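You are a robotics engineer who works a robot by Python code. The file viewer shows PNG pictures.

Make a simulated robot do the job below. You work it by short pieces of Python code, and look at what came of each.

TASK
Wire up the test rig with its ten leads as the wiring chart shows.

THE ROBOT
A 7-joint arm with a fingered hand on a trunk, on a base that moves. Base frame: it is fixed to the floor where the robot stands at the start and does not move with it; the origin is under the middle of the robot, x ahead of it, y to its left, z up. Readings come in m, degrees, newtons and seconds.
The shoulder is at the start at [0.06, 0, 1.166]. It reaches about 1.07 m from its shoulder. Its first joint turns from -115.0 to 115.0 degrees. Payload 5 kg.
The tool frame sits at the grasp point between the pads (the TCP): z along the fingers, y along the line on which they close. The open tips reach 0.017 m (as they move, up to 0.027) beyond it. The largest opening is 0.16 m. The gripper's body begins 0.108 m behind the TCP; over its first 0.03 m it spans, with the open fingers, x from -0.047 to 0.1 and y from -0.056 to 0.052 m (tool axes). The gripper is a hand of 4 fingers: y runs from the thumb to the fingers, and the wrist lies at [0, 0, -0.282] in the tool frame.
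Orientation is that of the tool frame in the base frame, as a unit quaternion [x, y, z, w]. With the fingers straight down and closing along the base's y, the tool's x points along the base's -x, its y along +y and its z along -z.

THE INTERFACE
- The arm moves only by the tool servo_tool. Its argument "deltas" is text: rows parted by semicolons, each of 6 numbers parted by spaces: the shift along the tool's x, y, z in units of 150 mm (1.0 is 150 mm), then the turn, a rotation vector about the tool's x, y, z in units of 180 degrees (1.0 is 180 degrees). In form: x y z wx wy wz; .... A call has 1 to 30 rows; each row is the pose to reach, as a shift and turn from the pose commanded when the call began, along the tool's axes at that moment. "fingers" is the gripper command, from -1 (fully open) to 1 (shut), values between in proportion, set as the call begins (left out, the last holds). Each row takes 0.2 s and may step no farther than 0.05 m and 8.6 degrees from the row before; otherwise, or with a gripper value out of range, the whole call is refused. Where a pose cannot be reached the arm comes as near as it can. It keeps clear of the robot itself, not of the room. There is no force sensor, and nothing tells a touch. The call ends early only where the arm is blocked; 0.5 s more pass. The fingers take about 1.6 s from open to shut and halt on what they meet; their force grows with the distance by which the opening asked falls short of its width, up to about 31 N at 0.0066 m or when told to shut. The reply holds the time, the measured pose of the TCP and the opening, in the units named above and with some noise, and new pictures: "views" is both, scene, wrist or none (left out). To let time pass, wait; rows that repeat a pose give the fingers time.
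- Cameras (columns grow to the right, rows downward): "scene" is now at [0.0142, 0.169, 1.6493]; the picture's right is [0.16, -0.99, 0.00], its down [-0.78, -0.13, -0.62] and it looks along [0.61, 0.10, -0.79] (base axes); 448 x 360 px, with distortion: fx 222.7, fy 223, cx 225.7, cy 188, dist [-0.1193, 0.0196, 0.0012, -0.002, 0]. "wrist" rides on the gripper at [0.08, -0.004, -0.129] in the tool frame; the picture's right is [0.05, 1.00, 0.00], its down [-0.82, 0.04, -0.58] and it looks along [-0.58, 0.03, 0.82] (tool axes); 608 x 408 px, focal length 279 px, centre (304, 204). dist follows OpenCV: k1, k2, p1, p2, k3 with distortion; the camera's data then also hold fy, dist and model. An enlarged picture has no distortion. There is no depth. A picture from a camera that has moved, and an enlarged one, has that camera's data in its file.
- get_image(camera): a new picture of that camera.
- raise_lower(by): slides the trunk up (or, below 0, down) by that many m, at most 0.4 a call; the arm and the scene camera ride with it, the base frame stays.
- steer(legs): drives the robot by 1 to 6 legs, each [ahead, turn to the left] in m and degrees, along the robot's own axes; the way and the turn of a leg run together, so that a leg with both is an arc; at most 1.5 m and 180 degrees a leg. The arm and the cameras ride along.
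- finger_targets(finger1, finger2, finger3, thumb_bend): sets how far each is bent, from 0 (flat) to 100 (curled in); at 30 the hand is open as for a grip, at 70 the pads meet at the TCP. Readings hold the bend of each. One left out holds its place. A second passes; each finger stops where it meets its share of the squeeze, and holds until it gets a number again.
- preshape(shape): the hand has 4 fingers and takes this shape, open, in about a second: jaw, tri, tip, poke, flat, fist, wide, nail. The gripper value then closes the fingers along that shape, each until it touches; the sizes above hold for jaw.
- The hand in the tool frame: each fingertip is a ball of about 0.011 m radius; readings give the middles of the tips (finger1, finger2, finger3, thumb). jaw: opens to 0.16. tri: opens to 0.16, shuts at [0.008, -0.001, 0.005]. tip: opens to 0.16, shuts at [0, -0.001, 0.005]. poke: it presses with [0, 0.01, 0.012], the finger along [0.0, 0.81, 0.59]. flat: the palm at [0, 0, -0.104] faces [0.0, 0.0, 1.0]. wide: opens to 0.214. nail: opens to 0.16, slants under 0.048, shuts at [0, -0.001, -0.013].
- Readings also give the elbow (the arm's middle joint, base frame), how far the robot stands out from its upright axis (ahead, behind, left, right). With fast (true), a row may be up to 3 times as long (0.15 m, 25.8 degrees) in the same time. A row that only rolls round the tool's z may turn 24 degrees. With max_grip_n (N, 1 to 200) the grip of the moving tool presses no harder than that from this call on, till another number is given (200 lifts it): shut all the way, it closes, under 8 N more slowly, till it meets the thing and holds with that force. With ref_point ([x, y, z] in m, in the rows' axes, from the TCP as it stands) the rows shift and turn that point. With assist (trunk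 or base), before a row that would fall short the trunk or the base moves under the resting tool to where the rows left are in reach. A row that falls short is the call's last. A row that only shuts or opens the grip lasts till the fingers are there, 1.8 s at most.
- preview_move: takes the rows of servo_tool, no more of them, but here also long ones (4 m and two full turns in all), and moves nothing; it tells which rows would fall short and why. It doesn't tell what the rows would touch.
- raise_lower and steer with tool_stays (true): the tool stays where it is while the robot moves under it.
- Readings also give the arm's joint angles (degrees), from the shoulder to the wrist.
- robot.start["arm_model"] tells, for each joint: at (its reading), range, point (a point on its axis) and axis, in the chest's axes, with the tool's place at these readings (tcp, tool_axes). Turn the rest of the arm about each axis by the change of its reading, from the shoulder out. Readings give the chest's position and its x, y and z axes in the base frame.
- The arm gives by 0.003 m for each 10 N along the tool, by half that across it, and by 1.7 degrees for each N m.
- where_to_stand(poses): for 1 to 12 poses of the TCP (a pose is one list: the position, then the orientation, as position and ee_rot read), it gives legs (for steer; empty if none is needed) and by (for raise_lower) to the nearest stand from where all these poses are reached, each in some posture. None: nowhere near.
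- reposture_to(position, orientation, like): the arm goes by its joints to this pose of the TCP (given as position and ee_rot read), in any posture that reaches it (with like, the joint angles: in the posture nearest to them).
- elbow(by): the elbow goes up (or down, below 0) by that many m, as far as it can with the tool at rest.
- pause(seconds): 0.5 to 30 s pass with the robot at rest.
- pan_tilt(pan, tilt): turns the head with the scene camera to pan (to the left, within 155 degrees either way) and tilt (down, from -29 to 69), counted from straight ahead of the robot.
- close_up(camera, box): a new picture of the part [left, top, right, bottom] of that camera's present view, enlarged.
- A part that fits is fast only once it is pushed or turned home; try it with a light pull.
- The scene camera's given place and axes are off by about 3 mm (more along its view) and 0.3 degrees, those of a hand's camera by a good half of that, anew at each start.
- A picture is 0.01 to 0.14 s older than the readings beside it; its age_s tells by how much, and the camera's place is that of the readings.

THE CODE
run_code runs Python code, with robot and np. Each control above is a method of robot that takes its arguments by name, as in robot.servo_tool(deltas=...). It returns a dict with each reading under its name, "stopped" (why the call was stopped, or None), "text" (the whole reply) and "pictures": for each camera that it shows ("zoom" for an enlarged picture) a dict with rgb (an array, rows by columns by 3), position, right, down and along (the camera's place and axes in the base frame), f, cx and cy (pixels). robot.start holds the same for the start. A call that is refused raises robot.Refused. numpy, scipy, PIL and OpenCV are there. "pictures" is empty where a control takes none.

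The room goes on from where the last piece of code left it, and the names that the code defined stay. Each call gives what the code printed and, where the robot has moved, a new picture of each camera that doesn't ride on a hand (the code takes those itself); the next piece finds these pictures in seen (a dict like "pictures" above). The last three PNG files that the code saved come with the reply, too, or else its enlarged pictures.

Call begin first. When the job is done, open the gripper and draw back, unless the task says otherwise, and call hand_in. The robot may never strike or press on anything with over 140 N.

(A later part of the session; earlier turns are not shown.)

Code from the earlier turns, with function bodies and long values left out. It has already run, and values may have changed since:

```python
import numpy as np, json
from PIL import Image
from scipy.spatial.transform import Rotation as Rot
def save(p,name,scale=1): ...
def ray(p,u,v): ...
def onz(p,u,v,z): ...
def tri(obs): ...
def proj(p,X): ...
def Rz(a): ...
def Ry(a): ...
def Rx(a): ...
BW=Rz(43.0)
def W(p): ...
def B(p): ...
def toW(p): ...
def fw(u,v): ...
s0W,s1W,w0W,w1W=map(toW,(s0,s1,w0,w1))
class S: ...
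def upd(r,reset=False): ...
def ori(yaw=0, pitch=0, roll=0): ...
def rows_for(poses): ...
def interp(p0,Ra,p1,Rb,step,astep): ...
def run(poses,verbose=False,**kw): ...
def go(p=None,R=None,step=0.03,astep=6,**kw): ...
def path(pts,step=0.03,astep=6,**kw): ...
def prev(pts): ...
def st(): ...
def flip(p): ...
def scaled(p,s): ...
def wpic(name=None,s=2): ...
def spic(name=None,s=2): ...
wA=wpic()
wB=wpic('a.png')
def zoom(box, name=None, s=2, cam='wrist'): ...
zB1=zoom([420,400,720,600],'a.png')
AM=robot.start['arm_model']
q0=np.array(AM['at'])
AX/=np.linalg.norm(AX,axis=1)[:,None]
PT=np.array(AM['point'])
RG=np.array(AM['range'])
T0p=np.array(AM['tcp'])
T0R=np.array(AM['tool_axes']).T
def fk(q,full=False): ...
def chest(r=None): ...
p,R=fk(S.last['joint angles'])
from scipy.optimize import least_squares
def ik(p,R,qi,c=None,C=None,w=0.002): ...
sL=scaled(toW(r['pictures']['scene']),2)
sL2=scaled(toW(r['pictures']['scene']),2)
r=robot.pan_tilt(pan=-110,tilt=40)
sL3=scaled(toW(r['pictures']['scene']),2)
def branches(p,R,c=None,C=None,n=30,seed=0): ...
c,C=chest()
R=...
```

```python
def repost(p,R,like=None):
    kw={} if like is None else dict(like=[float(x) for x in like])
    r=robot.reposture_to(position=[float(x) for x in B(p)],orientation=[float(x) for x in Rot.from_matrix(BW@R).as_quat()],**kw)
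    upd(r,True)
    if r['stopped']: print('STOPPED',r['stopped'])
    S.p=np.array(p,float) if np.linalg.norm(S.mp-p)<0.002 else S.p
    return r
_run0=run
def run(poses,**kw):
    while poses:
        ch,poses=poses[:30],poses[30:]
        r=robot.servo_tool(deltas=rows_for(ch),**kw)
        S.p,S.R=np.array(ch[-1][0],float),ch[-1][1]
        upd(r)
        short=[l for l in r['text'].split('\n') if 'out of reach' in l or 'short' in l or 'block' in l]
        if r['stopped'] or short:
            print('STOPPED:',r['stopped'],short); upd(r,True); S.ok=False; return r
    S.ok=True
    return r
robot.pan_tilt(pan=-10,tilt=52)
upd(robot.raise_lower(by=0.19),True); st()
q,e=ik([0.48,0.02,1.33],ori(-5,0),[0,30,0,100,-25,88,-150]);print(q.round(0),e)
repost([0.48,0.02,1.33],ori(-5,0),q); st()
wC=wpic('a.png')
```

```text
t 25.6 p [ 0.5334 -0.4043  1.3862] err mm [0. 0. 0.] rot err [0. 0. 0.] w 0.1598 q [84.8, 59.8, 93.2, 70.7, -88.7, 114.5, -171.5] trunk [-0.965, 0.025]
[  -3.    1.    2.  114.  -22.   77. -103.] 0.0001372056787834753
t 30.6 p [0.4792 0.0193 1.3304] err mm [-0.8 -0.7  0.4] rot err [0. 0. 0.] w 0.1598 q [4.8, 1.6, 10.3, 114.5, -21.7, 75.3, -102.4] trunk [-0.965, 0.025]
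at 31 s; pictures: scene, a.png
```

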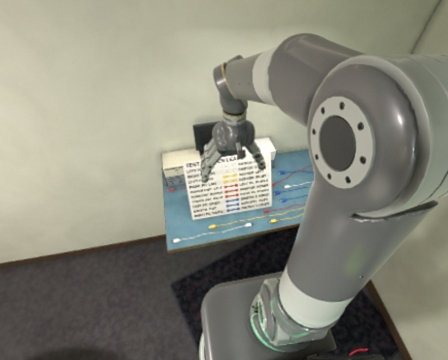

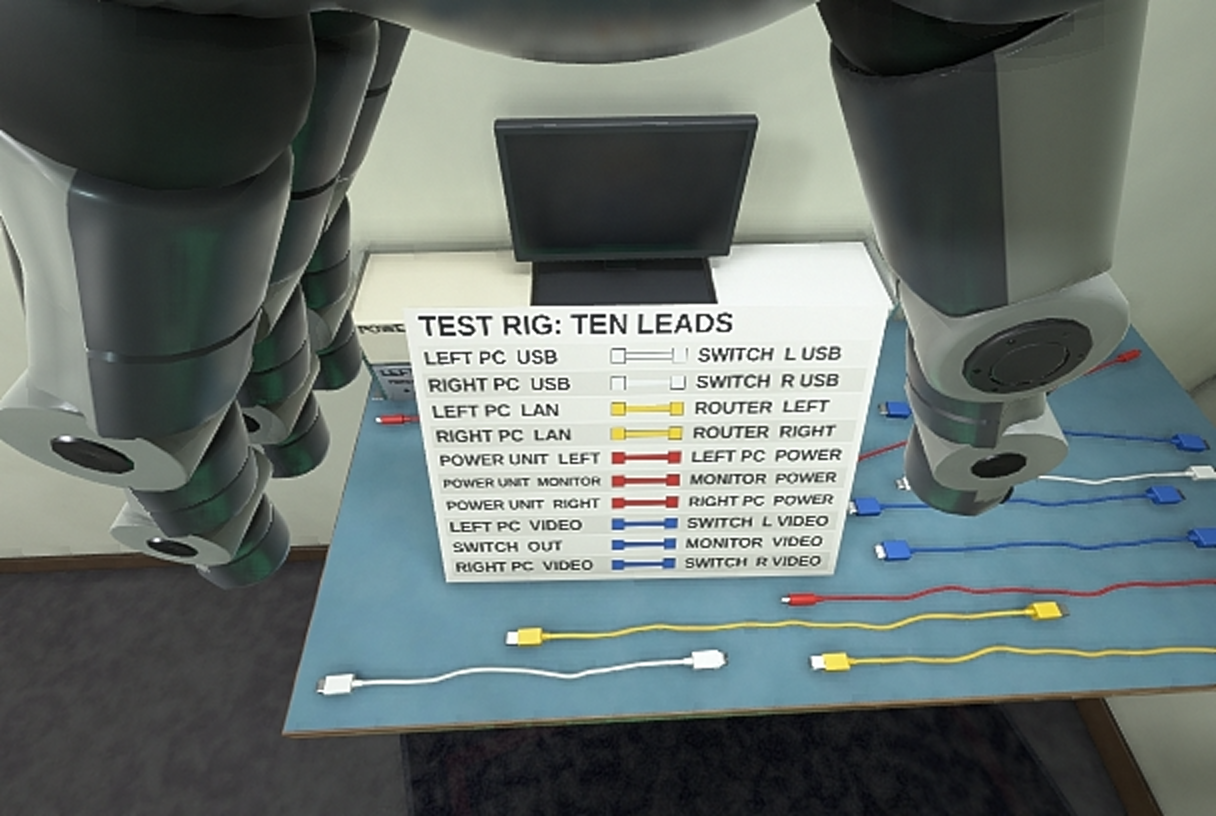

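```python
print('TR',tri([(wA,666,208),(wB,596,262),(wC,886,303)]))
print('BR',tri([(wA,648,560),(wB,500,601),(wC,833,573)]))
for z in (0.845,0.85): print('BL',onz(wC,446,582,z),'BR',onz(wC,833,573,z))
print('TL',onz(wC,404,308,1.111),'TR',onz(wC,886,303,1.111))
print('mon top',tri([(wB,629,92),(wC,758,116)]),tri([(wB,440,69),(wC,495,119)]))
print('foot rear R',onz(zB1,838,299,0.847))
print('table FL',onz(wC,283,733,0.845),onz(wC,1200,683,0.845))
Rg=Ry(28)@ori(-90)
print(prev([(np.array([0.62,-0.015,1.28]),Ry(10)@ori(-60)),(np.array([0.765,-0.015,1.17]),Rg),(np.array([0.725,-0.015,1.075]),Rg)]))
```

```text
TR (array([ 0.74608409, -0.23428931,  1.11247989]), [0.0027, 0.0023, 0.0008])
BR (array([ 0.59447062, -0.23306768,  0.85442022]), [0.0011, 0.0008, 0.0006])
BL [0.60289195 0.19108161 0.845     ] BR [ 0.5974868  -0.23770411  0.845     ]
BL [0.60122102 0.1897193  0.85      ] BR [ 0.59585996 -0.23556841  0.85      ]
TL [0.75574672 0.18600566 1.111     ] TR [ 0.74769347 -0.23634316  1.111     ]
mon top (array([ 0.92718417, -0.14129483,  1.18505035]), [0.0003, 0.0003]) (array([0.91919535, 0.10820454, 1.18676392]), [0.0029, 0.0029])
foot rear R [ 0.79046224 -0.23343567  0.847     ]
table FL [0.4638579  0.32709115 0.845     ] [ 0.47397681 -0.57454146  0.845     ]
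would fall short: row 2, 3 (row 2: the arm is stretched; short by 0.047 m and 9.0 degrees; no clear posture reaches the last pose from here; it does with the base 0.1 m ahead and 0.0 to the left; it does with the tool turned by [10.0, -11.0, 0.0] degrees about the base axes; with assist the robot looks for a place from which the rows are in reach)
fingertips at the last pose, as now bent (base frame): [[0.574, 0.559, 1.027], [0.595, 0.538, 1.027], [0.615, 0.516, 1.027], [0.479, 0.428, 1.114]]
at 31 s; pictures: scene
```

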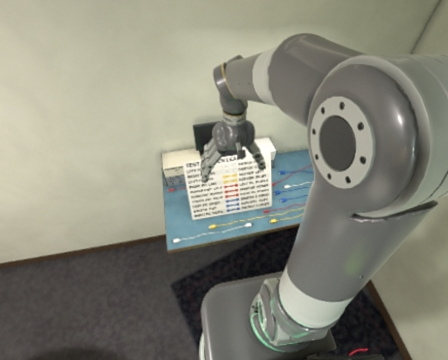

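```python
print(onz(w0W,297,72,0.02),onz(w0W,317,0,0.02))
r=go([0.36,-0.25,1.30],ori(-40,-35));st()
wF=wpic('a.png')
```

```text
[ 0.33961224 -0.59528626  0.02      ] [ 0.19916741 -0.37363628  0.02      ]
t 33.1 p [ 0.3628 -0.2495  1.298 ] err mm [ 2.8  0.5 -2. ] rot err [0.38 0.23 0.08] w 0.1598 q [29.9, 24.9, -9.6, 96.6, -35.5, 115.5, -131.3] trunk [-0.965, 0.025]
at 33 s; pictures: scene, a.png
```

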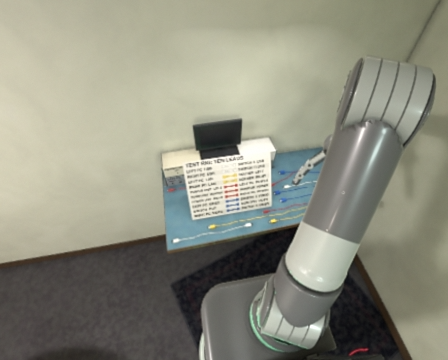

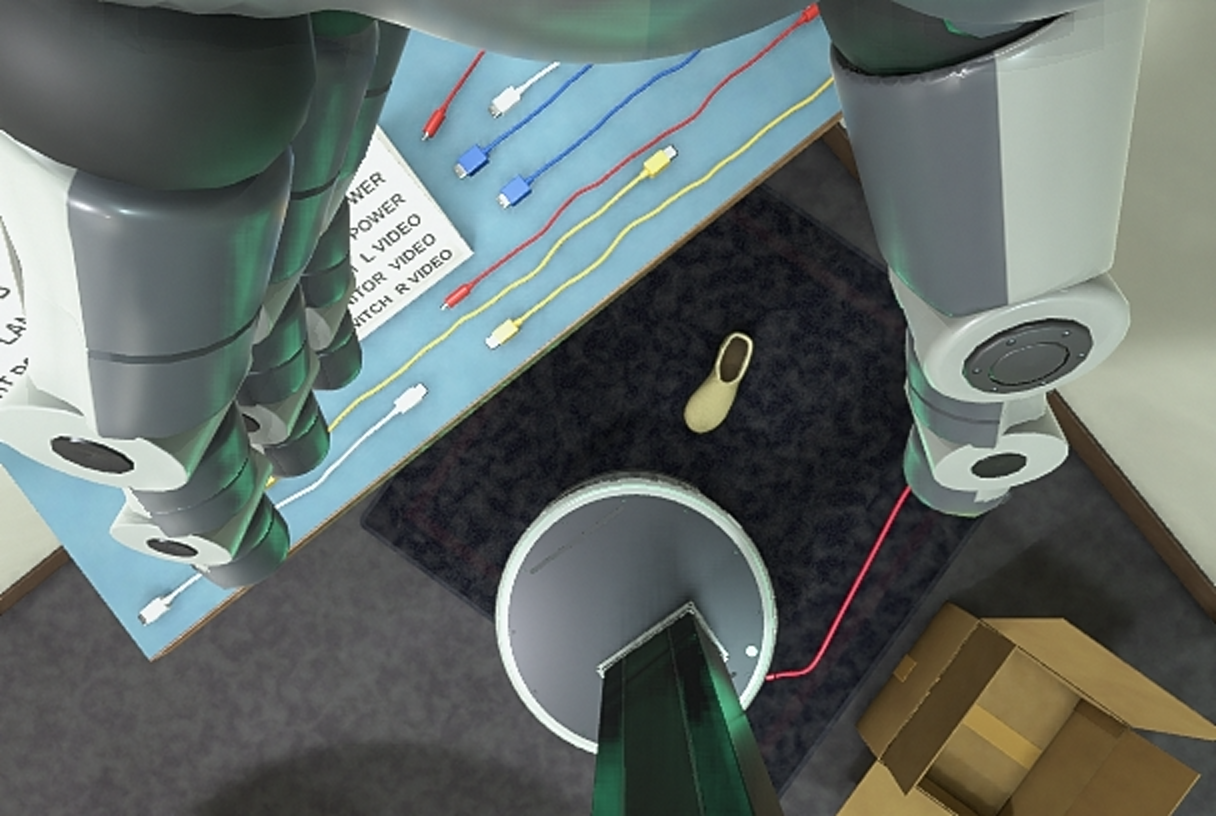

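```python
go([0.48,-0.05,1.33],ori(-60,0))
upd(robot.steer(legs=[[0.1,0]]),True); st(); print(S.last['robot x, y, heading'])
Rg=Rz(-0.8)@Ry(28)@ori(-90)
top=np.array([0.752,-0.024,1.112]); zd=Rg[:,2]
print(prev([(np.array([0.70,-0.024,1.28]),Ry(10)@ori(-90)),(top-0.06*zd,Rg),(top+0.035*zd,Rg)]))
path([(np.array([0.70,-0.024,1.28]),Ry(10)@ori(-90)),(top-0.06*zd,Rg)],fingers=0.0);st()
wD=wpic('a.png'); spic('b.png')
```

```text
t 37.5 p [ 0.5774 -0.0537  1.333 ] err mm [0. 0. 0.] rot err [0. 0. 0.] w 0.1598 q [5.7, 1.7, 1.2, 113.9, -21.0, 75.7, -58.1] trunk [-0.965, 0.025]
[0.074, 0.0635, 40.9]
every row is in reach
fingertips at the last pose, as now bent (base frame): [[0.591, 0.559, 1.039], [0.612, 0.536, 1.039], [0.632, 0.514, 1.039], [0.493, 0.429, 1.126]]
t 40.9 p [ 0.7818 -0.0223  1.1711] err mm [1.7 2.1 6.1] rot err [-0.16  0.16  0.15] w 0.08 q [-1.9, 65.4, -3.0, 40.3, -44.0, 128.3, -47.4] trunk [-0.965, 0.025]
at 41 s; pictures: scene, a.png, b.png
```

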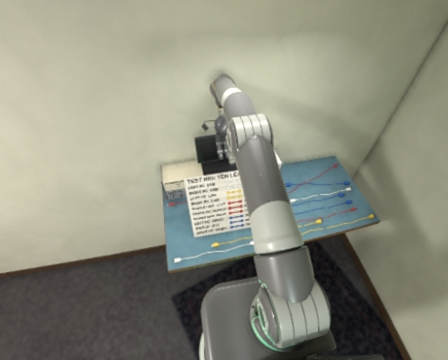

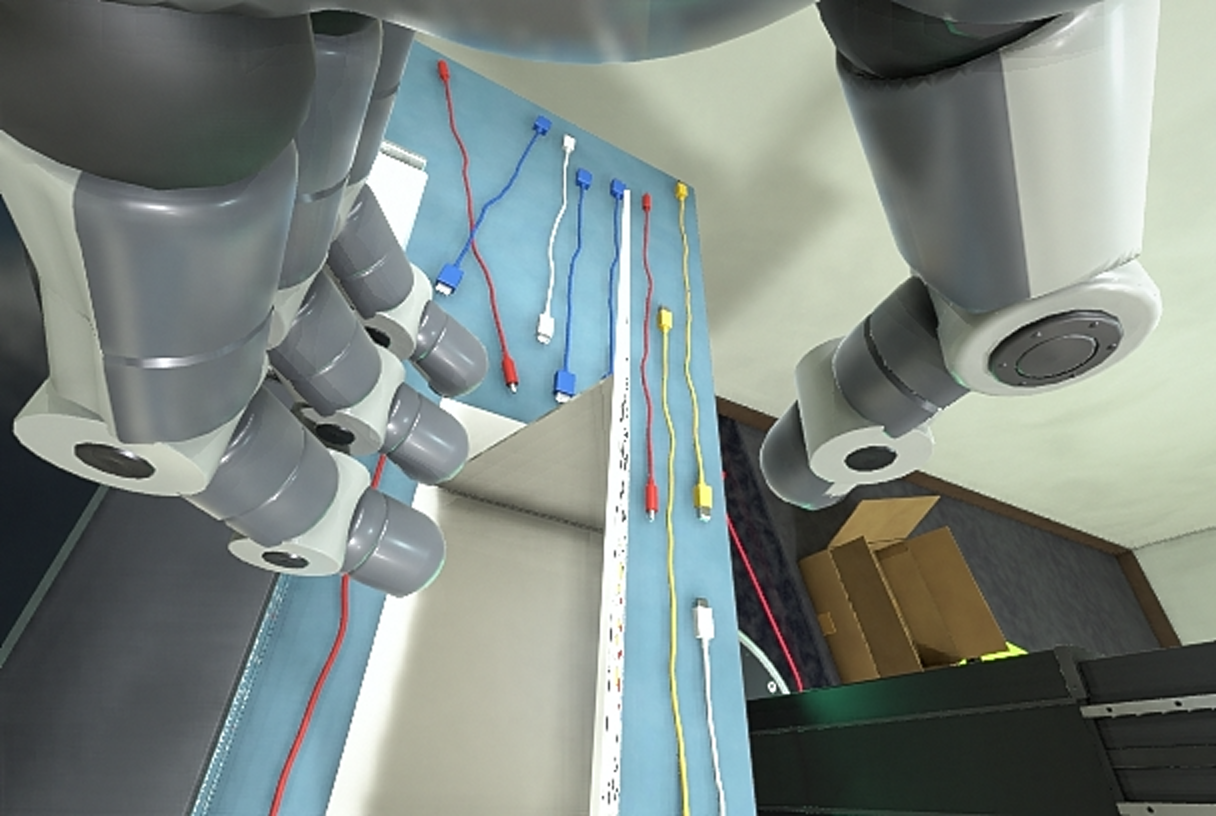

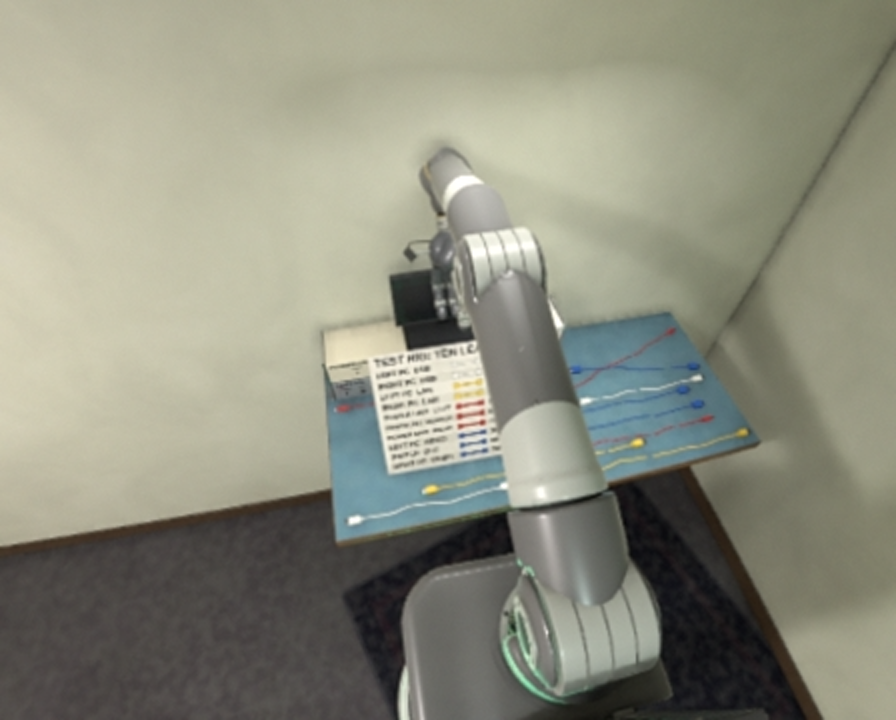

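```python
for k in range(3):
    upd(robot.pause(seconds=0.5)); st()
S.p=S.mp.copy()
go(top+0.035*zd,Rg,step=0.015);st()
upd(robot.pause(seconds=0.5)); st()
wpic('a.png')
```

```text
t 41.4 p [ 0.7816 -0.0225  1.171 ] err mm [1.5 1.9 6. ] rot err [-0.16  0.16  0.15] w 0.08 q [-1.9, 65.4, -3.0, 40.3, -44.0, 128.2, -47.3] trunk [-0.965, 0.025]
t 41.9 p [ 0.7816 -0.0225  1.171 ] err mm [1.5 1.9 6. ] rot err [-0.16  0.16  0.15] w 0.08 q [-1.9, 65.4, -3.0, 40.4, -44.0, 128.2, -47.3] trunk [-0.965, 0.025]
t 42.5 p [ 0.7816 -0.0225  1.171 ] err mm [1.5 1.9 6. ] rot err [-0.16  0.16  0.15] w 0.08 q [-1.9, 65.4, -3.0, 40.4, -44.0, 128.2, -47.3] trunk [-0.965, 0.025]
t 44.2 p [ 0.7363 -0.0248  1.0813] err mm [ 0.7 -1.   0.2] rot err [-0.1   0.3   0.14] w 0.08 q [-0.8, 62.0, -0.4, 60.9, -32.4, 103.0, -33.0] trunk [-0.965, 0.025]
t 44.7 p [ 0.7365 -0.0247  1.0813] err mm [ 0.9 -1.   0.2] rot err [-0.16  0.16  0.15] w 0.08 q [-0.8, 61.9, -0.4, 60.9, -32.4, 102.8, -32.9] trunk [-0.965, 0.025]
at 45 s; pictures: scene, a.png
```

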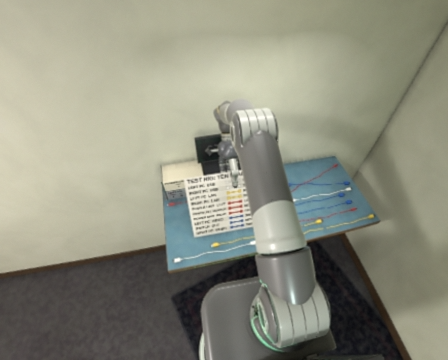

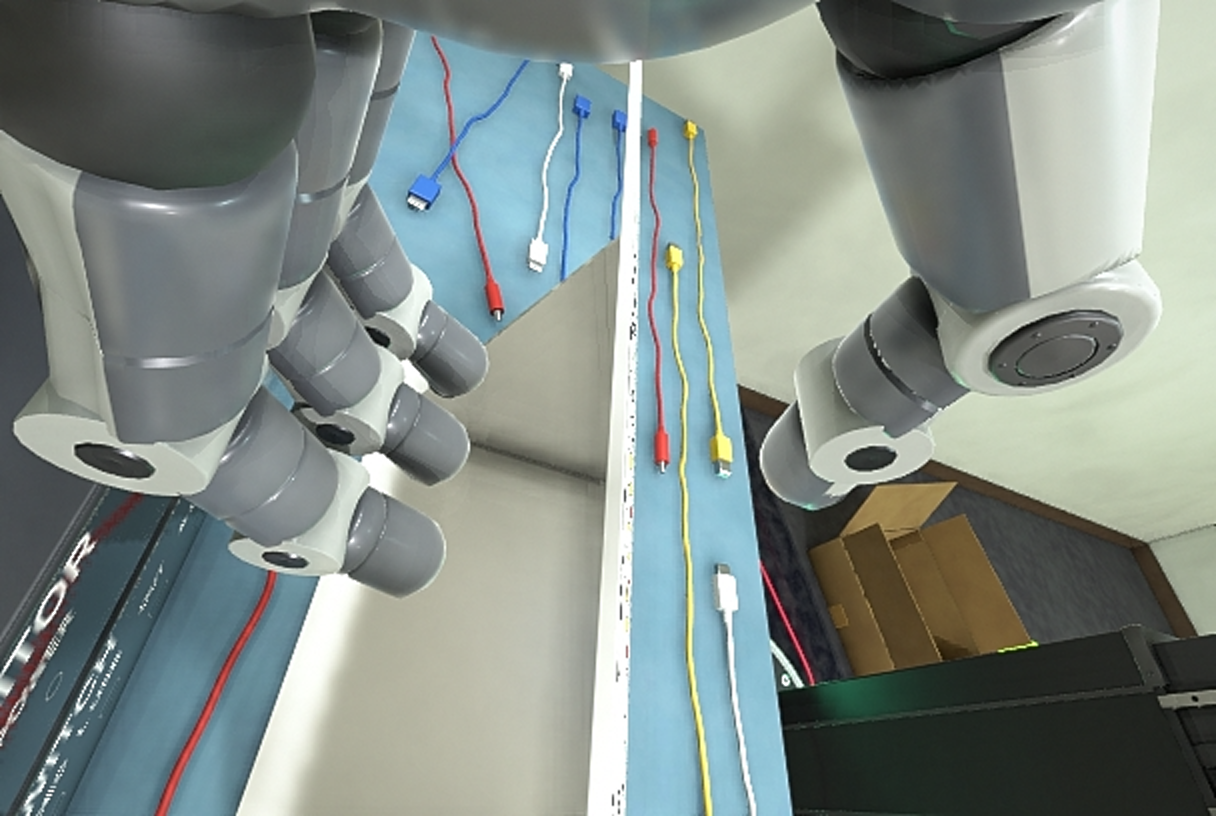

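```python
def grip(v,n=1,**kw):
    return run([(S.p,S.R)]*n,fingers=float(v),**kw)
grip(0.7);grip(1.0,3);st();print(S.last['bend'],S.last['fingertips'])
pg=S.mp.copy()
w_a=wpic('a.png'); sa=spic()
go(S.p+[0,0,0.008],step=0.004);st();print(S.last['bend'],S.last['fingertips'])
w_b=wpic('b.png'); sb=spic()
```

```text
t 47.9 p [ 0.7363 -0.0248  1.0812] err mm [ 0.7 -1.   0.1] rot err [-0.16  0.16  0.15] w 0.0029 q [-0.8, 61.9, -0.4, 61.0, -32.3, 102.7, -32.8] trunk [-0.965, 0.025]
[71.0, 71.0, 71.0, 69.0] [[0.0301, 0.0081, 0.0045], [-0.0002, 0.0078, 0.0047], [-0.0311, 0.0075, 0.0042], [0.0, -0.0128, 0.0031]]
t 49.5 p [ 0.7346 -0.0245  1.0874] err mm [-0.9 -0.7 -1.7] rot err [-0.16 -0.12  0.2 ] w 0.0028 q [-0.8, 60.9, -0.4, 61.8, -32.3, 102.8, -32.9] trunk [-0.965, 0.025]
[71.0, 71.0, 71.0, 69.0] [[0.0301, 0.0081, 0.0045], [-0.0002, 0.0078, 0.0047], [-0.0311, 0.0075, 0.0042], [0.0, -0.0128, 0.0031]]
at 50 s; pictures: scene, a.png, b.png
```

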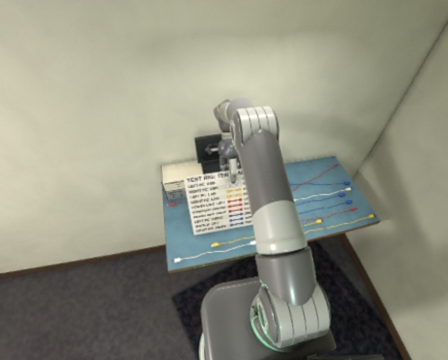

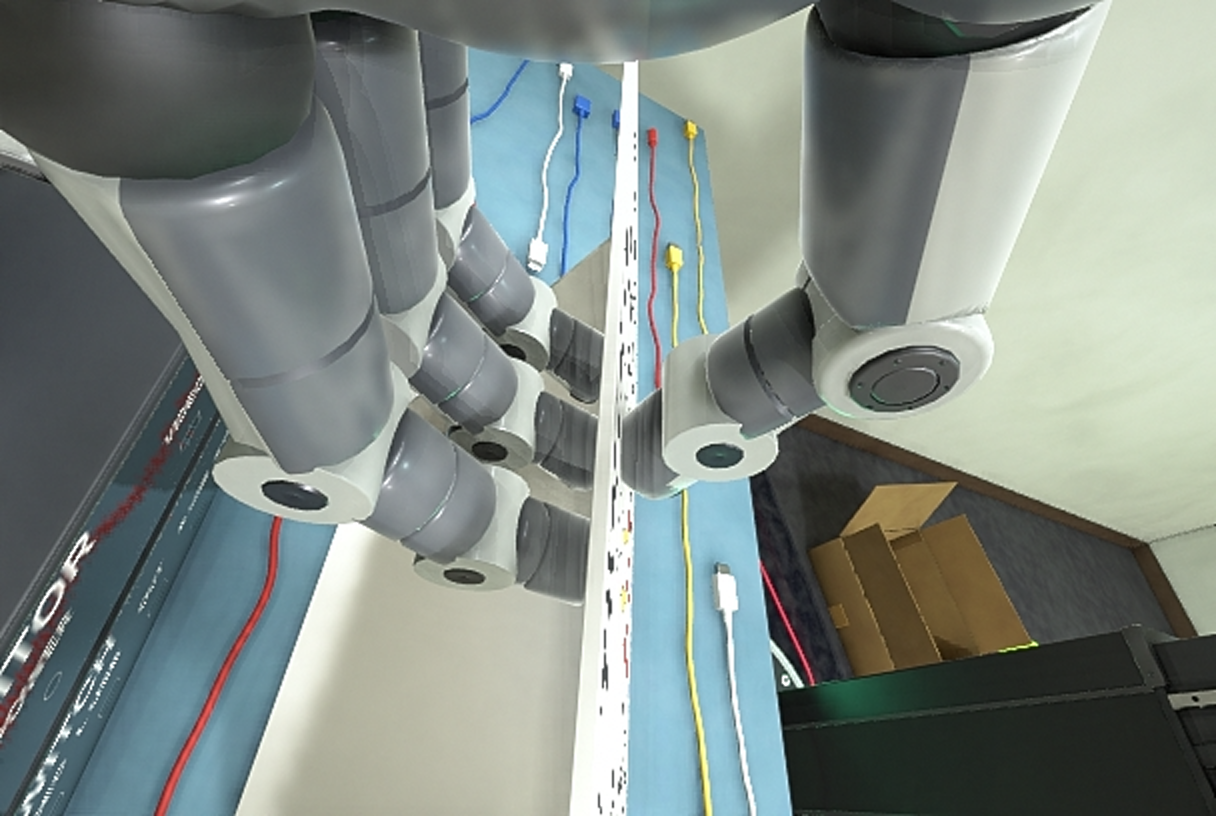

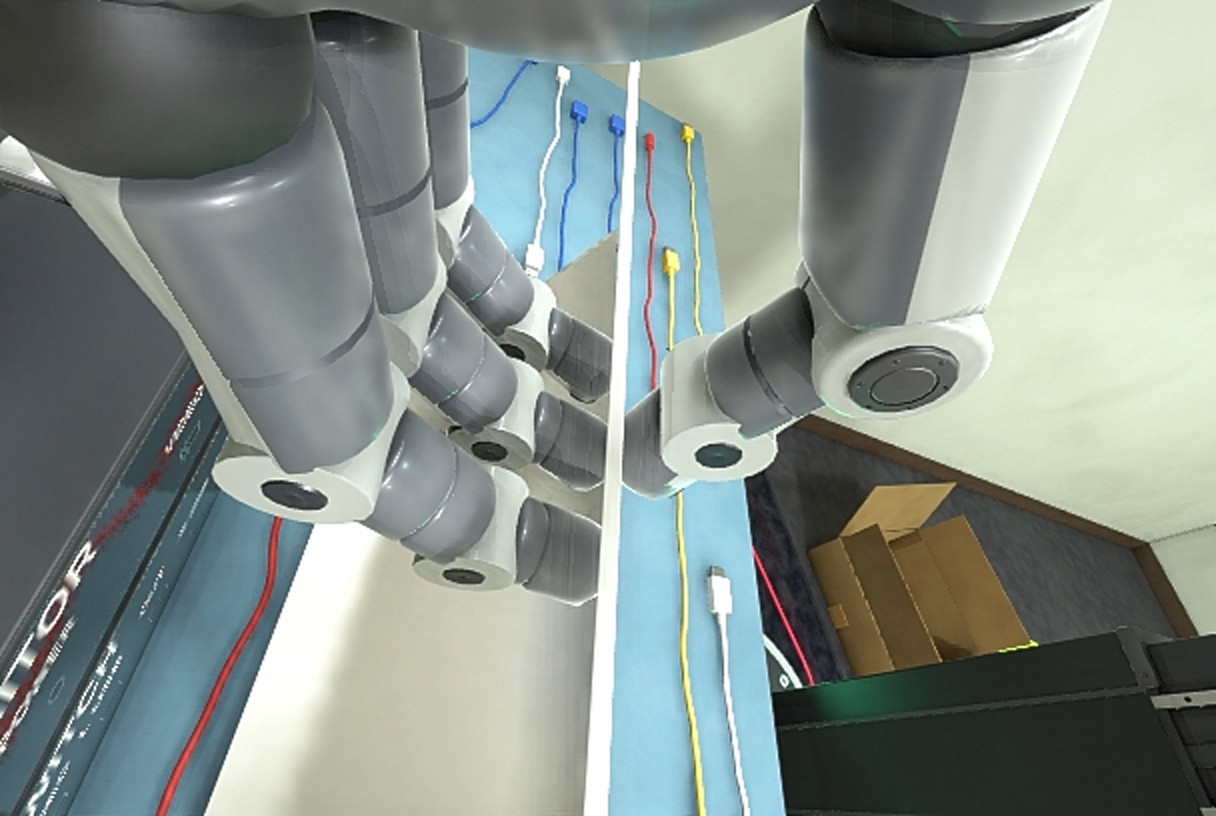

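```python
piv=np.array([0.598,-0.024,0.846]); rad=0.274
S.p=S.mp.copy()
ps=[]
for ang in np.arange(27,9.9,-1.7):
    ps.append((piv+Ry(ang)@[0,0,rad+0.001],Rz(-0.8)@Ry(ang)@ori(-90)))
run(ps);st()
go(S.p+[0,0,0.04],step=0.005);st()
wpic('a.png');spic('b.png')
```

```text
t 52.2 p [ 0.6454 -0.0244  1.1182] err mm [-0.3 -0.4  1.4] rot err [-0.09  0.12  0.08] w 0.0028 q [1.1, 33.7, 1.4, 104.6, -17.6, 60.7, -16.7] trunk [-0.965, 0.025]
t 54.1 p [ 0.6454 -0.0249  1.1582] err mm [-0.4 -0.9  1.4] rot err [-0.02  0.27  0.08] w 0.0028 q [1.0, 29.9, 1.4, 103.8, -19.2, 66.4, -18.7] trunk [-0.965, 0.025]
at 54 s; pictures: scene, a.png, b.png
```

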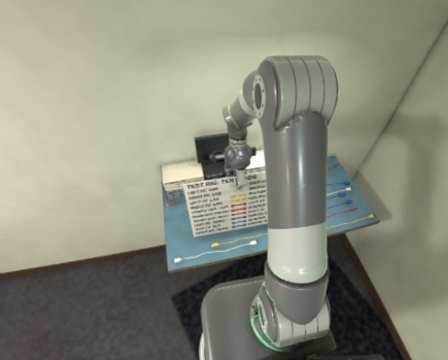

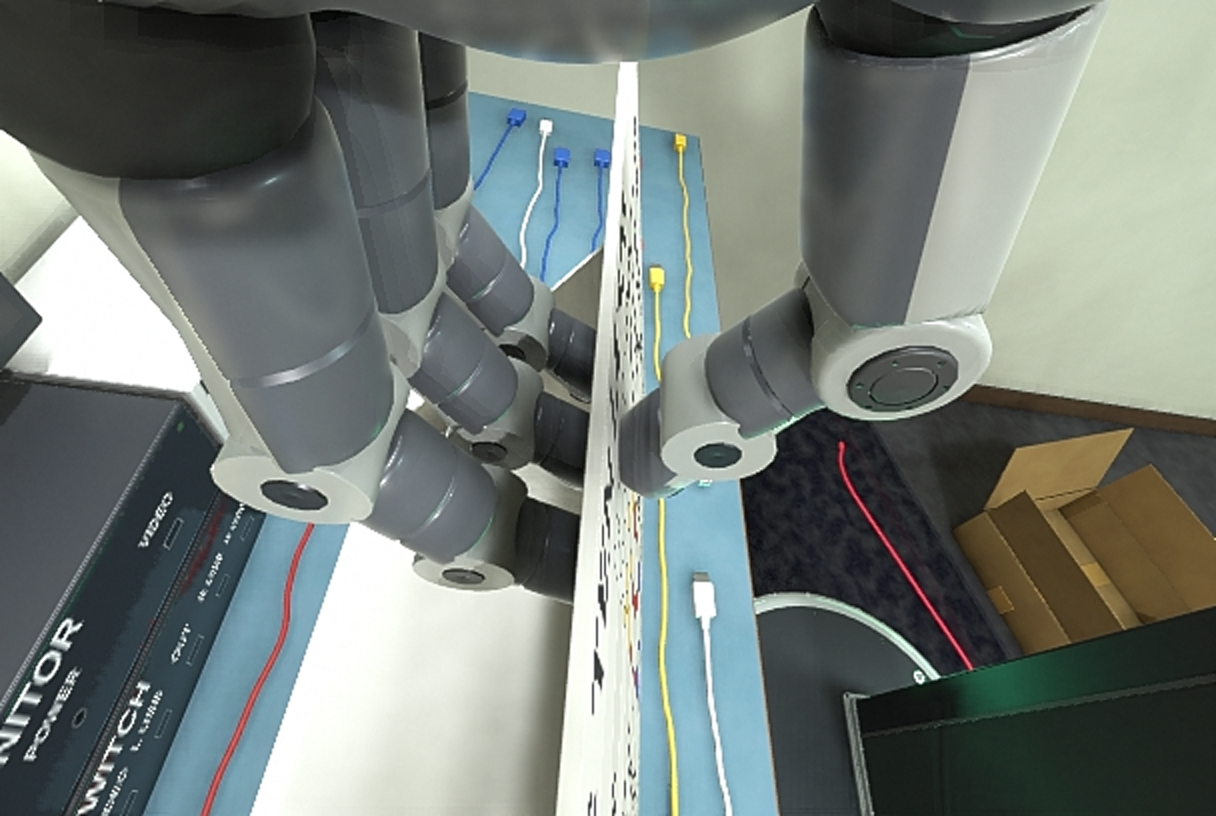

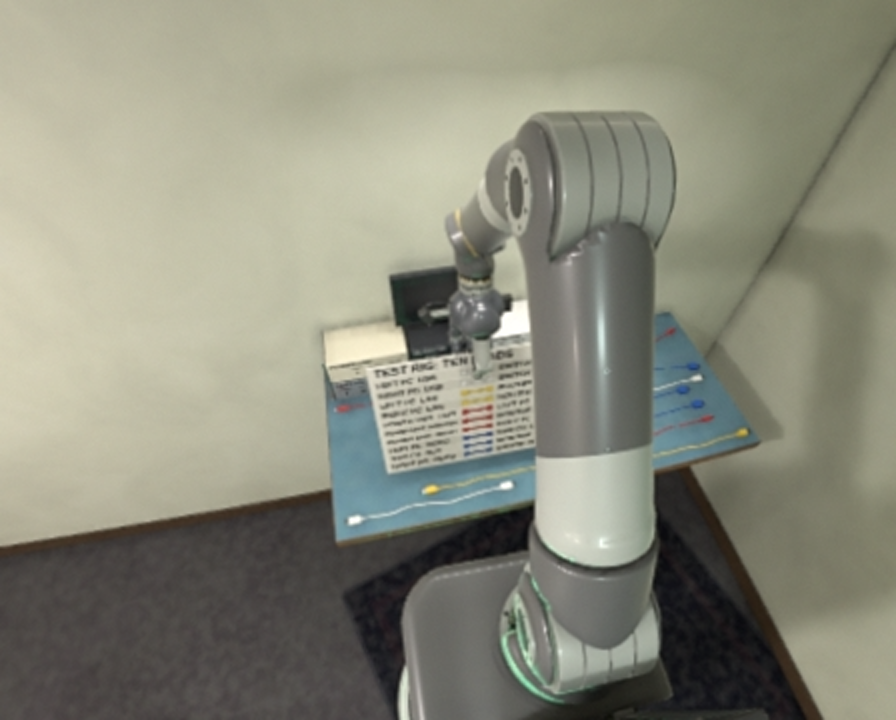

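```python
go(S.p+[0,0,0.10],step=0.012);st()
upd(robot.steer(legs=[[-0.08,0]]),True)
upd(robot.steer(legs=[[0,106]]),True);st();print(S.last['robot x, y, heading'],S.last['stopped'])
robot.pan_tilt(pan=0,tilt=45)
sR=spic('b.png');wR=wpic('a.png')
```

```text
t 56.2 p [ 0.6458 -0.0261  1.2583] err mm [ 0.  -2.1  1.5] rot err [0.12 0.21 0.06] w 0.0018 q [1.0, 22.1, 1.2, 99.2, -24.0, 81.3, -24.3] trunk [-0.965, 0.025]
t 62.4 p [-0.1167  0.5329  1.2626] err mm [0. 0. 0.] rot err [0. 0. 0.] w 0.0013 q [1.0, 21.8, 1.2, 98.9, -24.4, 82.3, -24.6] trunk [-0.965, 0.025]
[0.0128, 0.0102, 147.4] None
at 64 s; pictures: scene, b.png, a.png
```

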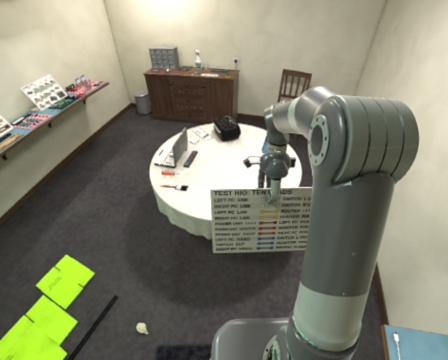

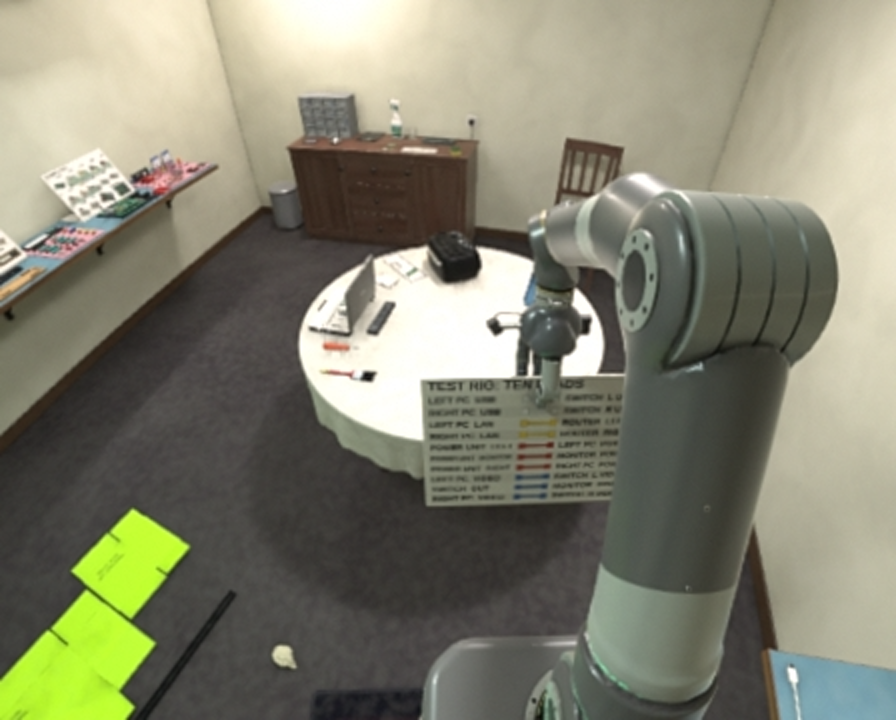

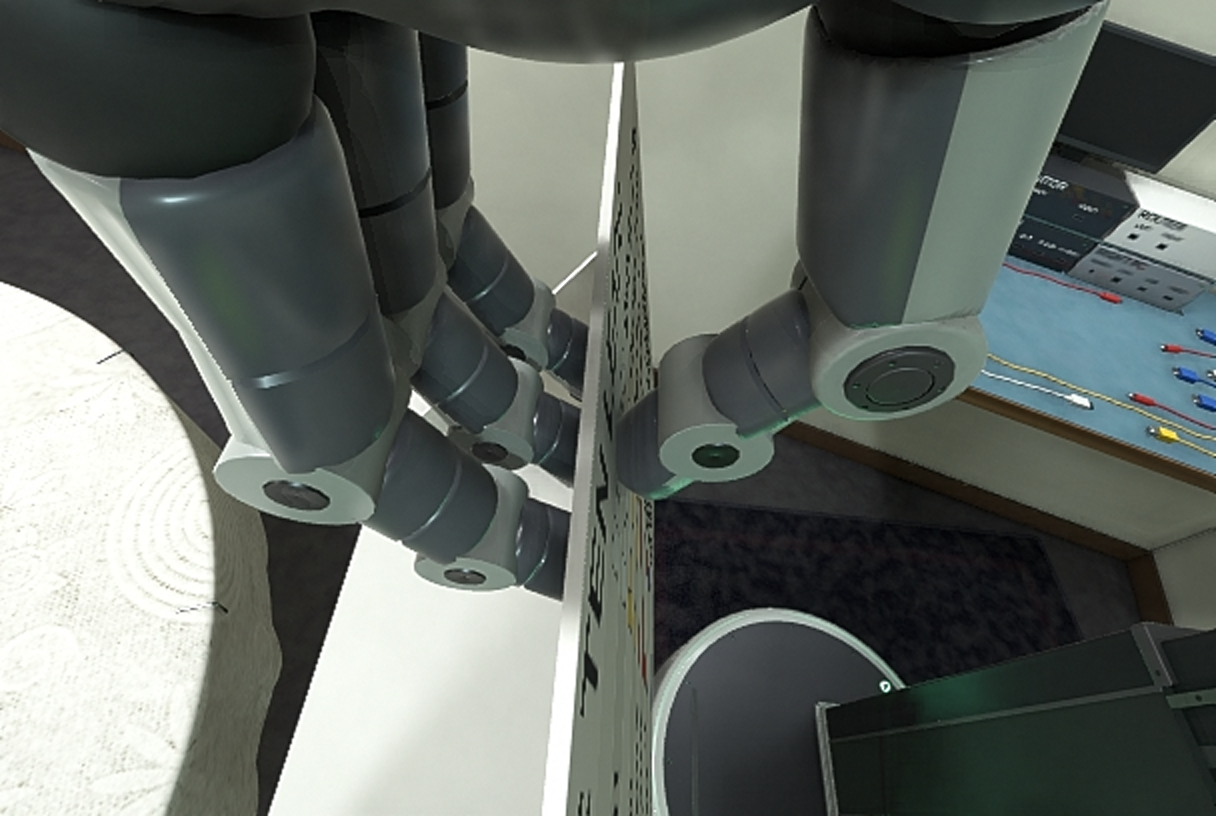

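```python
print(tri([(wR,122,351),(sL,484,412)]),tri([(wR,220,604),(sL,408,506)]))
print(tri([(sR,368,376),(sL,200,470),(sL2,571,421)]), tri([(sR,336,346),(sL,155,438),(sL2,558,374)]))
print([onz(wR,u,v,0.75).round(3) for u,v in [(0,283),(120,350),(205,500),(215,620),(168,810)]])
upd(robot.steer(legs=[[0.36,0]]),True);st();print(S.last['robot x, y, heading'],S.last['stopped'])
sR2=spic('b.png');wR2=wpic('a.png')
```

```text
(array([0.07594187, 1.16632769, 0.75172859]), [0.0023, 0.0023]) (array([-0.13739609,  0.86214123,  0.73809099]), [0.004, 0.004])
(array([-0.69789628,  0.97883067,  0.744664  ]), [0.0017, 0.0028, 0.0045]) (array([-0.85572549,  1.06757064,  0.77436   ]), [0.0022, 0.0032, 0.0053])
[array([0.102, 1.369, 0.75 ]), array([0.076, 1.168, 0.75 ]), array([-0.053,  0.942,  0.75 ]), array([-0.156,  0.847,  0.75 ]), array([-0.297,  0.778,  0.75 ])]
t 66.2 p [-0.2056  0.8952  1.262 ] err mm [0. 0. 0.] rot err [0. 0. 0.] w 0.0014 q [1.1, 17.8, 1.2, 102.7, -23.9, 81.4, -24.4] trunk [-0.965, 0.025]
[-0.2997, 0.2123, 147.2] None
at 66 s; pictures: scene, b.png, a.png
```

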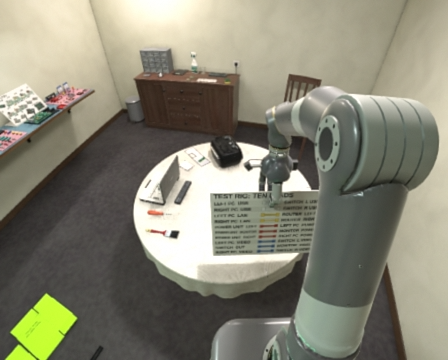

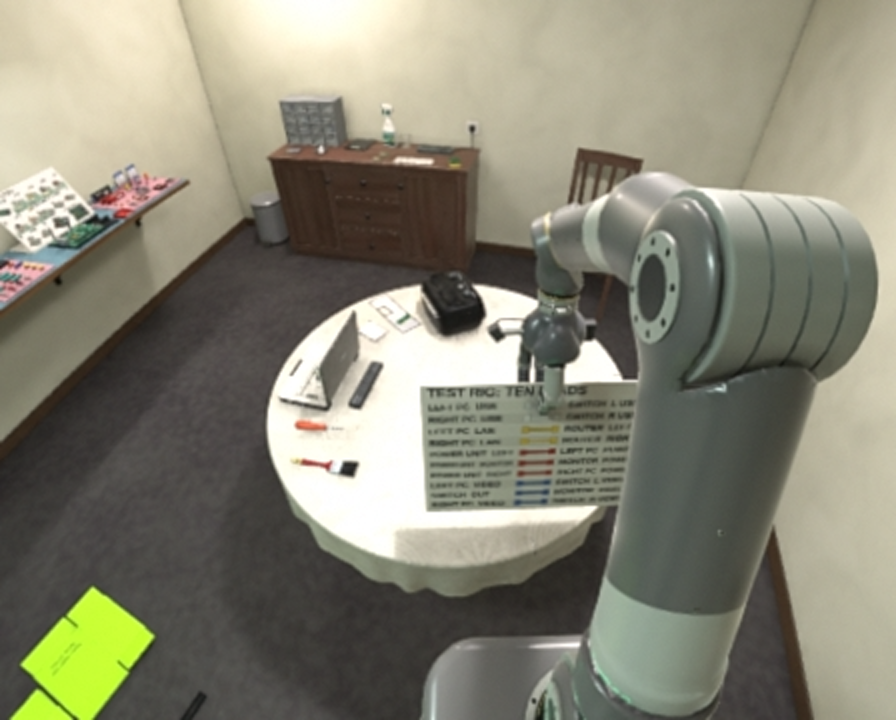

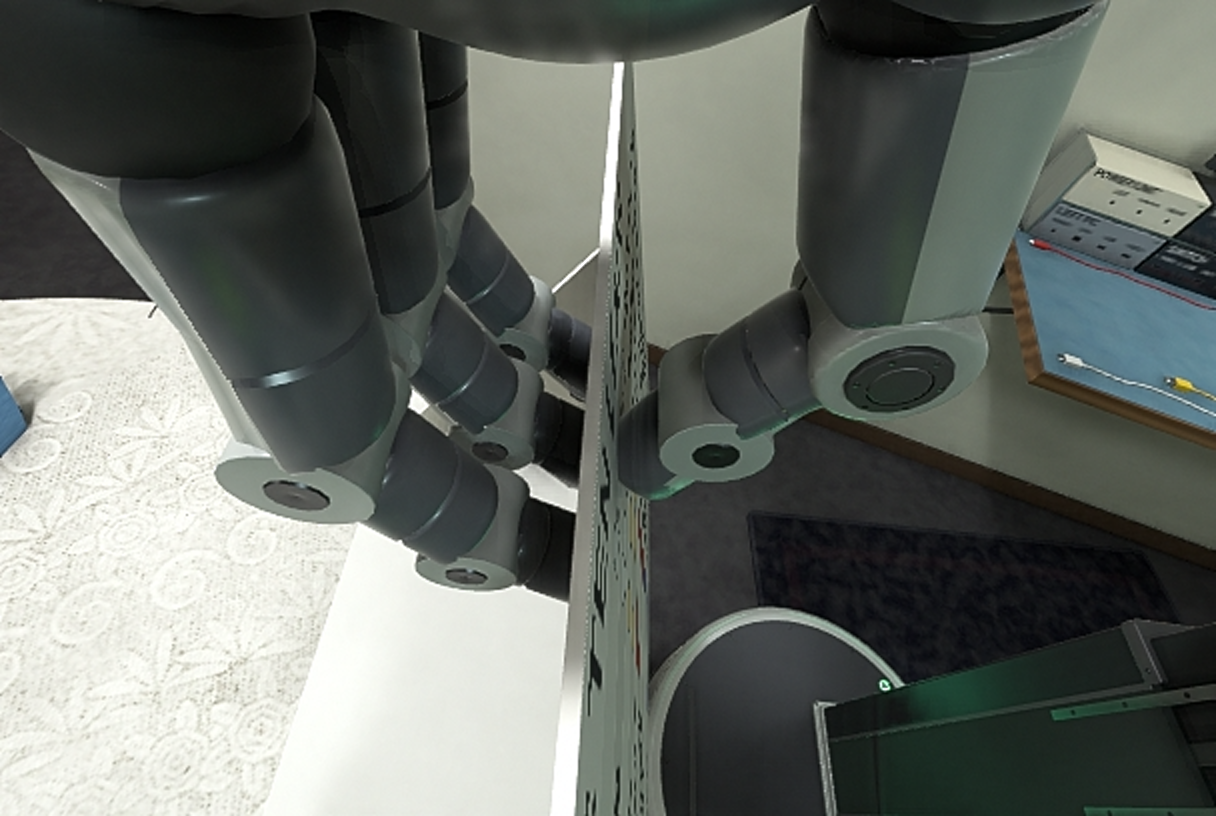

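```python
upd(robot.steer(legs=[[0.09,0]]),True);st()
def base(r=None):
    x,y,h=(r or S.last)['robot x, y, heading']; return W([x,y,0]),h-43.0
bp,bh=base();print(bp,bh)
piv2=bp+Rz(bh)@[0.535,0.06,0.75];print(piv2, [np.linalg.norm((piv2+Rz(bh)@[0,s*0.212,0])[:2]-[-0.5,1.335]) for s in (-1,1)])
def signpose(piv,h,ang,dz=0,tilt=None,rad=0.275):
    return (piv+Rz(h)@Ry(ang)@[0,0,rad]+[0,0,dz],Rz(h)@Ry(ang if tilt is None else tilt)@ori(-90))
path([signpose(piv2,bh,8,0.22,10),signpose(piv2,bh,8,0.03,10)],step=0.015);st()
spic('b.png');wpic('a.png')
```

```text
t 67.6 p [-0.2259  0.9806  1.2603] err mm [0. 0. 0.] rot err [0. 0. 0.] w 0.0014 q [1.1, 17.8, 1.2, 102.9, -23.9, 81.2, -24.3] trunk [-0.965, 0.025]
[-0.09553458  0.44623337  0.        ] 103.9
[-0.28229958  0.95115301  0.75      ] [np.float64(0.5386841092454822), np.float64(0.43493839393394024)]
t 72.6 p [-0.2904  0.9883  1.0592] err mm [1.1 0.  6.9] rot err [0.08 0.07 0.29] w 0.0014 q [-4.2, 38.9, 2.8, 103.9, -15.5, 53.7, -7.2] trunk [-0.965, 0.025]
at 73 s; pictures: scene, b.png, a.png
```

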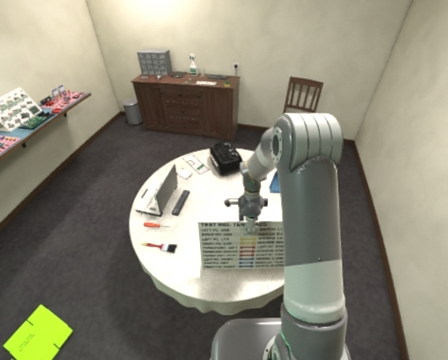

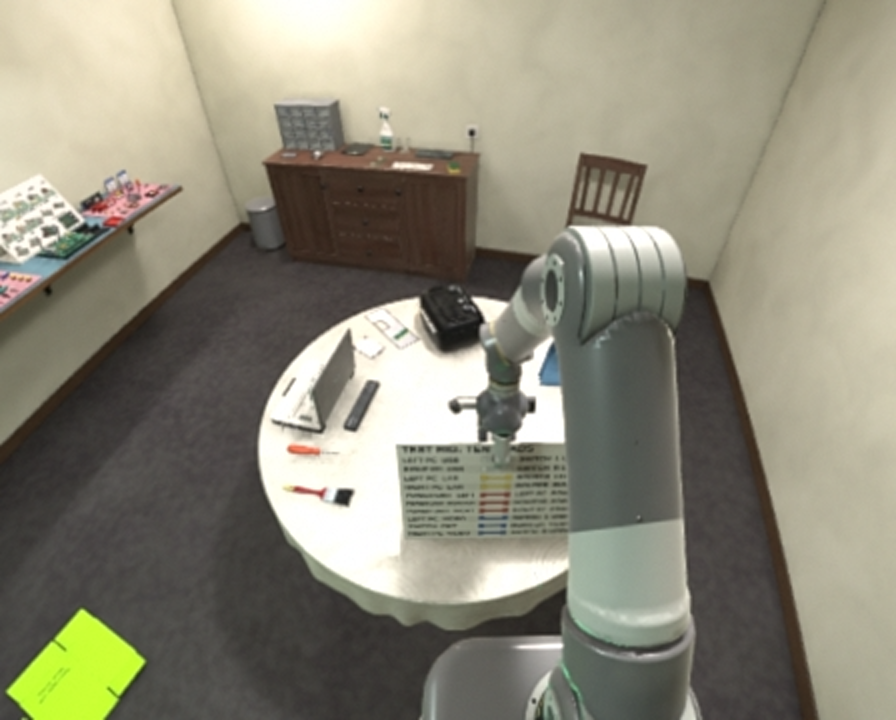

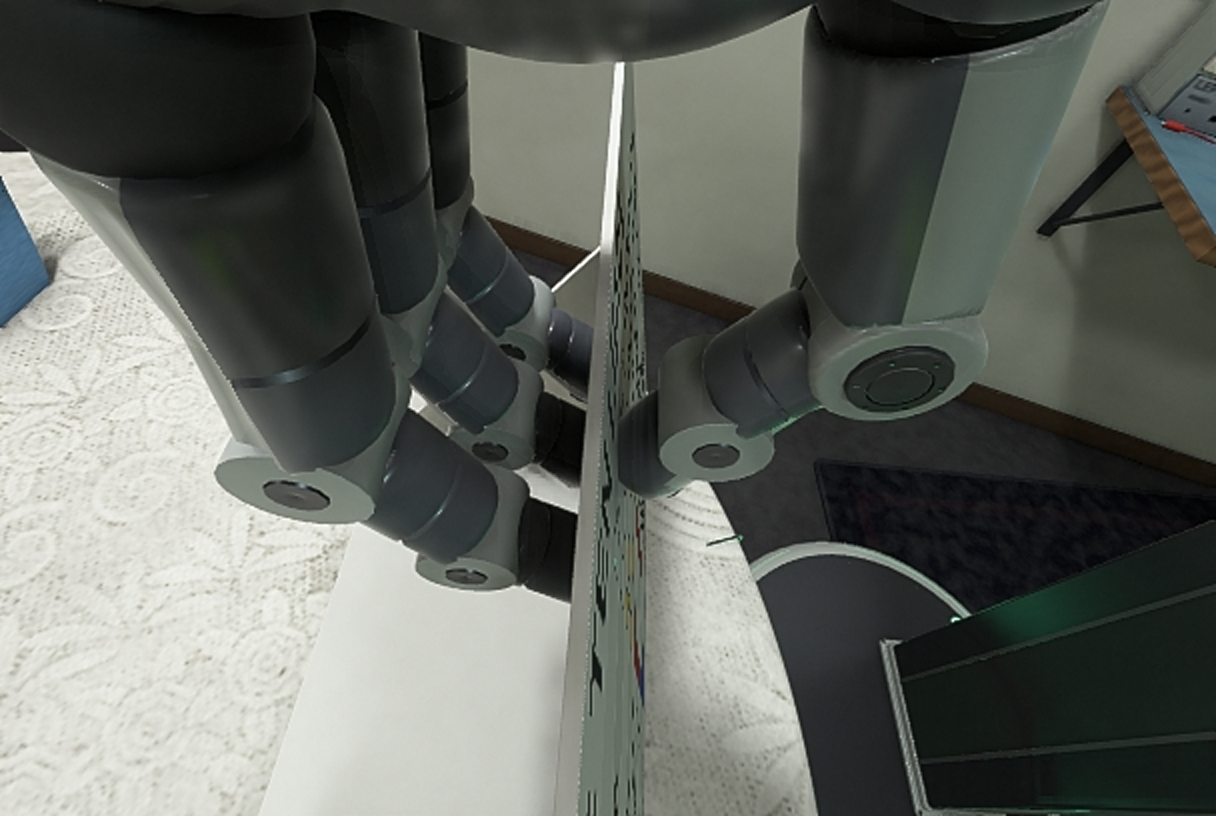

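```python
S.p=S.mp.copy()
ims=[]
def montage(ims,name,cols=3):
    h,w=ims[0].shape[:2]; rows=(len(ims)+cols-1)//cols
    M=np.zeros((rows*h,cols*w,3),np.uint8)
    for i,im in enumerate(ims): M[i//cols*h:i//cols*h+h,i%cols*w:i%cols*w+w]=im
    Image.fromarray(M).save(name)
for dz in (0.02,0.008,0.005,0.005,0.004):
    go(S.p-[0,0,dz],step=0.005);st()
    ims.append(wpic()['rgb'][200:,480:780])
montage(ims,'a.png',5)
```

```text
t 73.8 p [-0.2914  0.9864  1.0397] err mm [-1.  -1.9  0.5] rot err [ 0.04 -0.04  0.35] w 0.0014 q [-4.2, 40.9, 2.7, 104.0, -14.9, 51.4, -6.5] trunk [-0.965, 0.025]
t 74.4 p [-0.2897  0.9871  1.0317] err mm [ 0.6 -1.3  0.5] rot err [ 0.04 -0.04  0.35] w 0.0014 q [-4.3, 41.8, 2.7, 103.8, -14.7, 50.4, -6.1] trunk [-0.965, 0.025]
t 75.0 p [-0.2922  0.9862  1.0249] err mm [-1.8 -2.1 -1.3] rot err [0.08 0.07 0.29] w 0.0014 q [-4.3, 42.4, 2.7, 103.8, -14.5, 49.8, -5.9] trunk [-0.965, 0.025]
t 75.5 p [-0.2913  0.9872  1.0215] err mm [-0.9 -1.2  0.3] rot err [ 0.05 -0.06  0.2 ] w 0.0014 q [-4.3, 43.1, 2.7, 103.5, -14.4, 49.4, -5.7] trunk [-0.965, 0.025]
t 75.9 p [-0.2906  0.9861  1.0184] err mm [-0.3 -2.2  1.2] rot err [ 0.05 -0.06  0.2 ] w 0.0014 q [-4.4, 43.3, 2.7, 103.7, -14.3, 48.8, -5.5] trunk [-0.965, 0.025]
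at 76 s; pictures: scene, a.png
```

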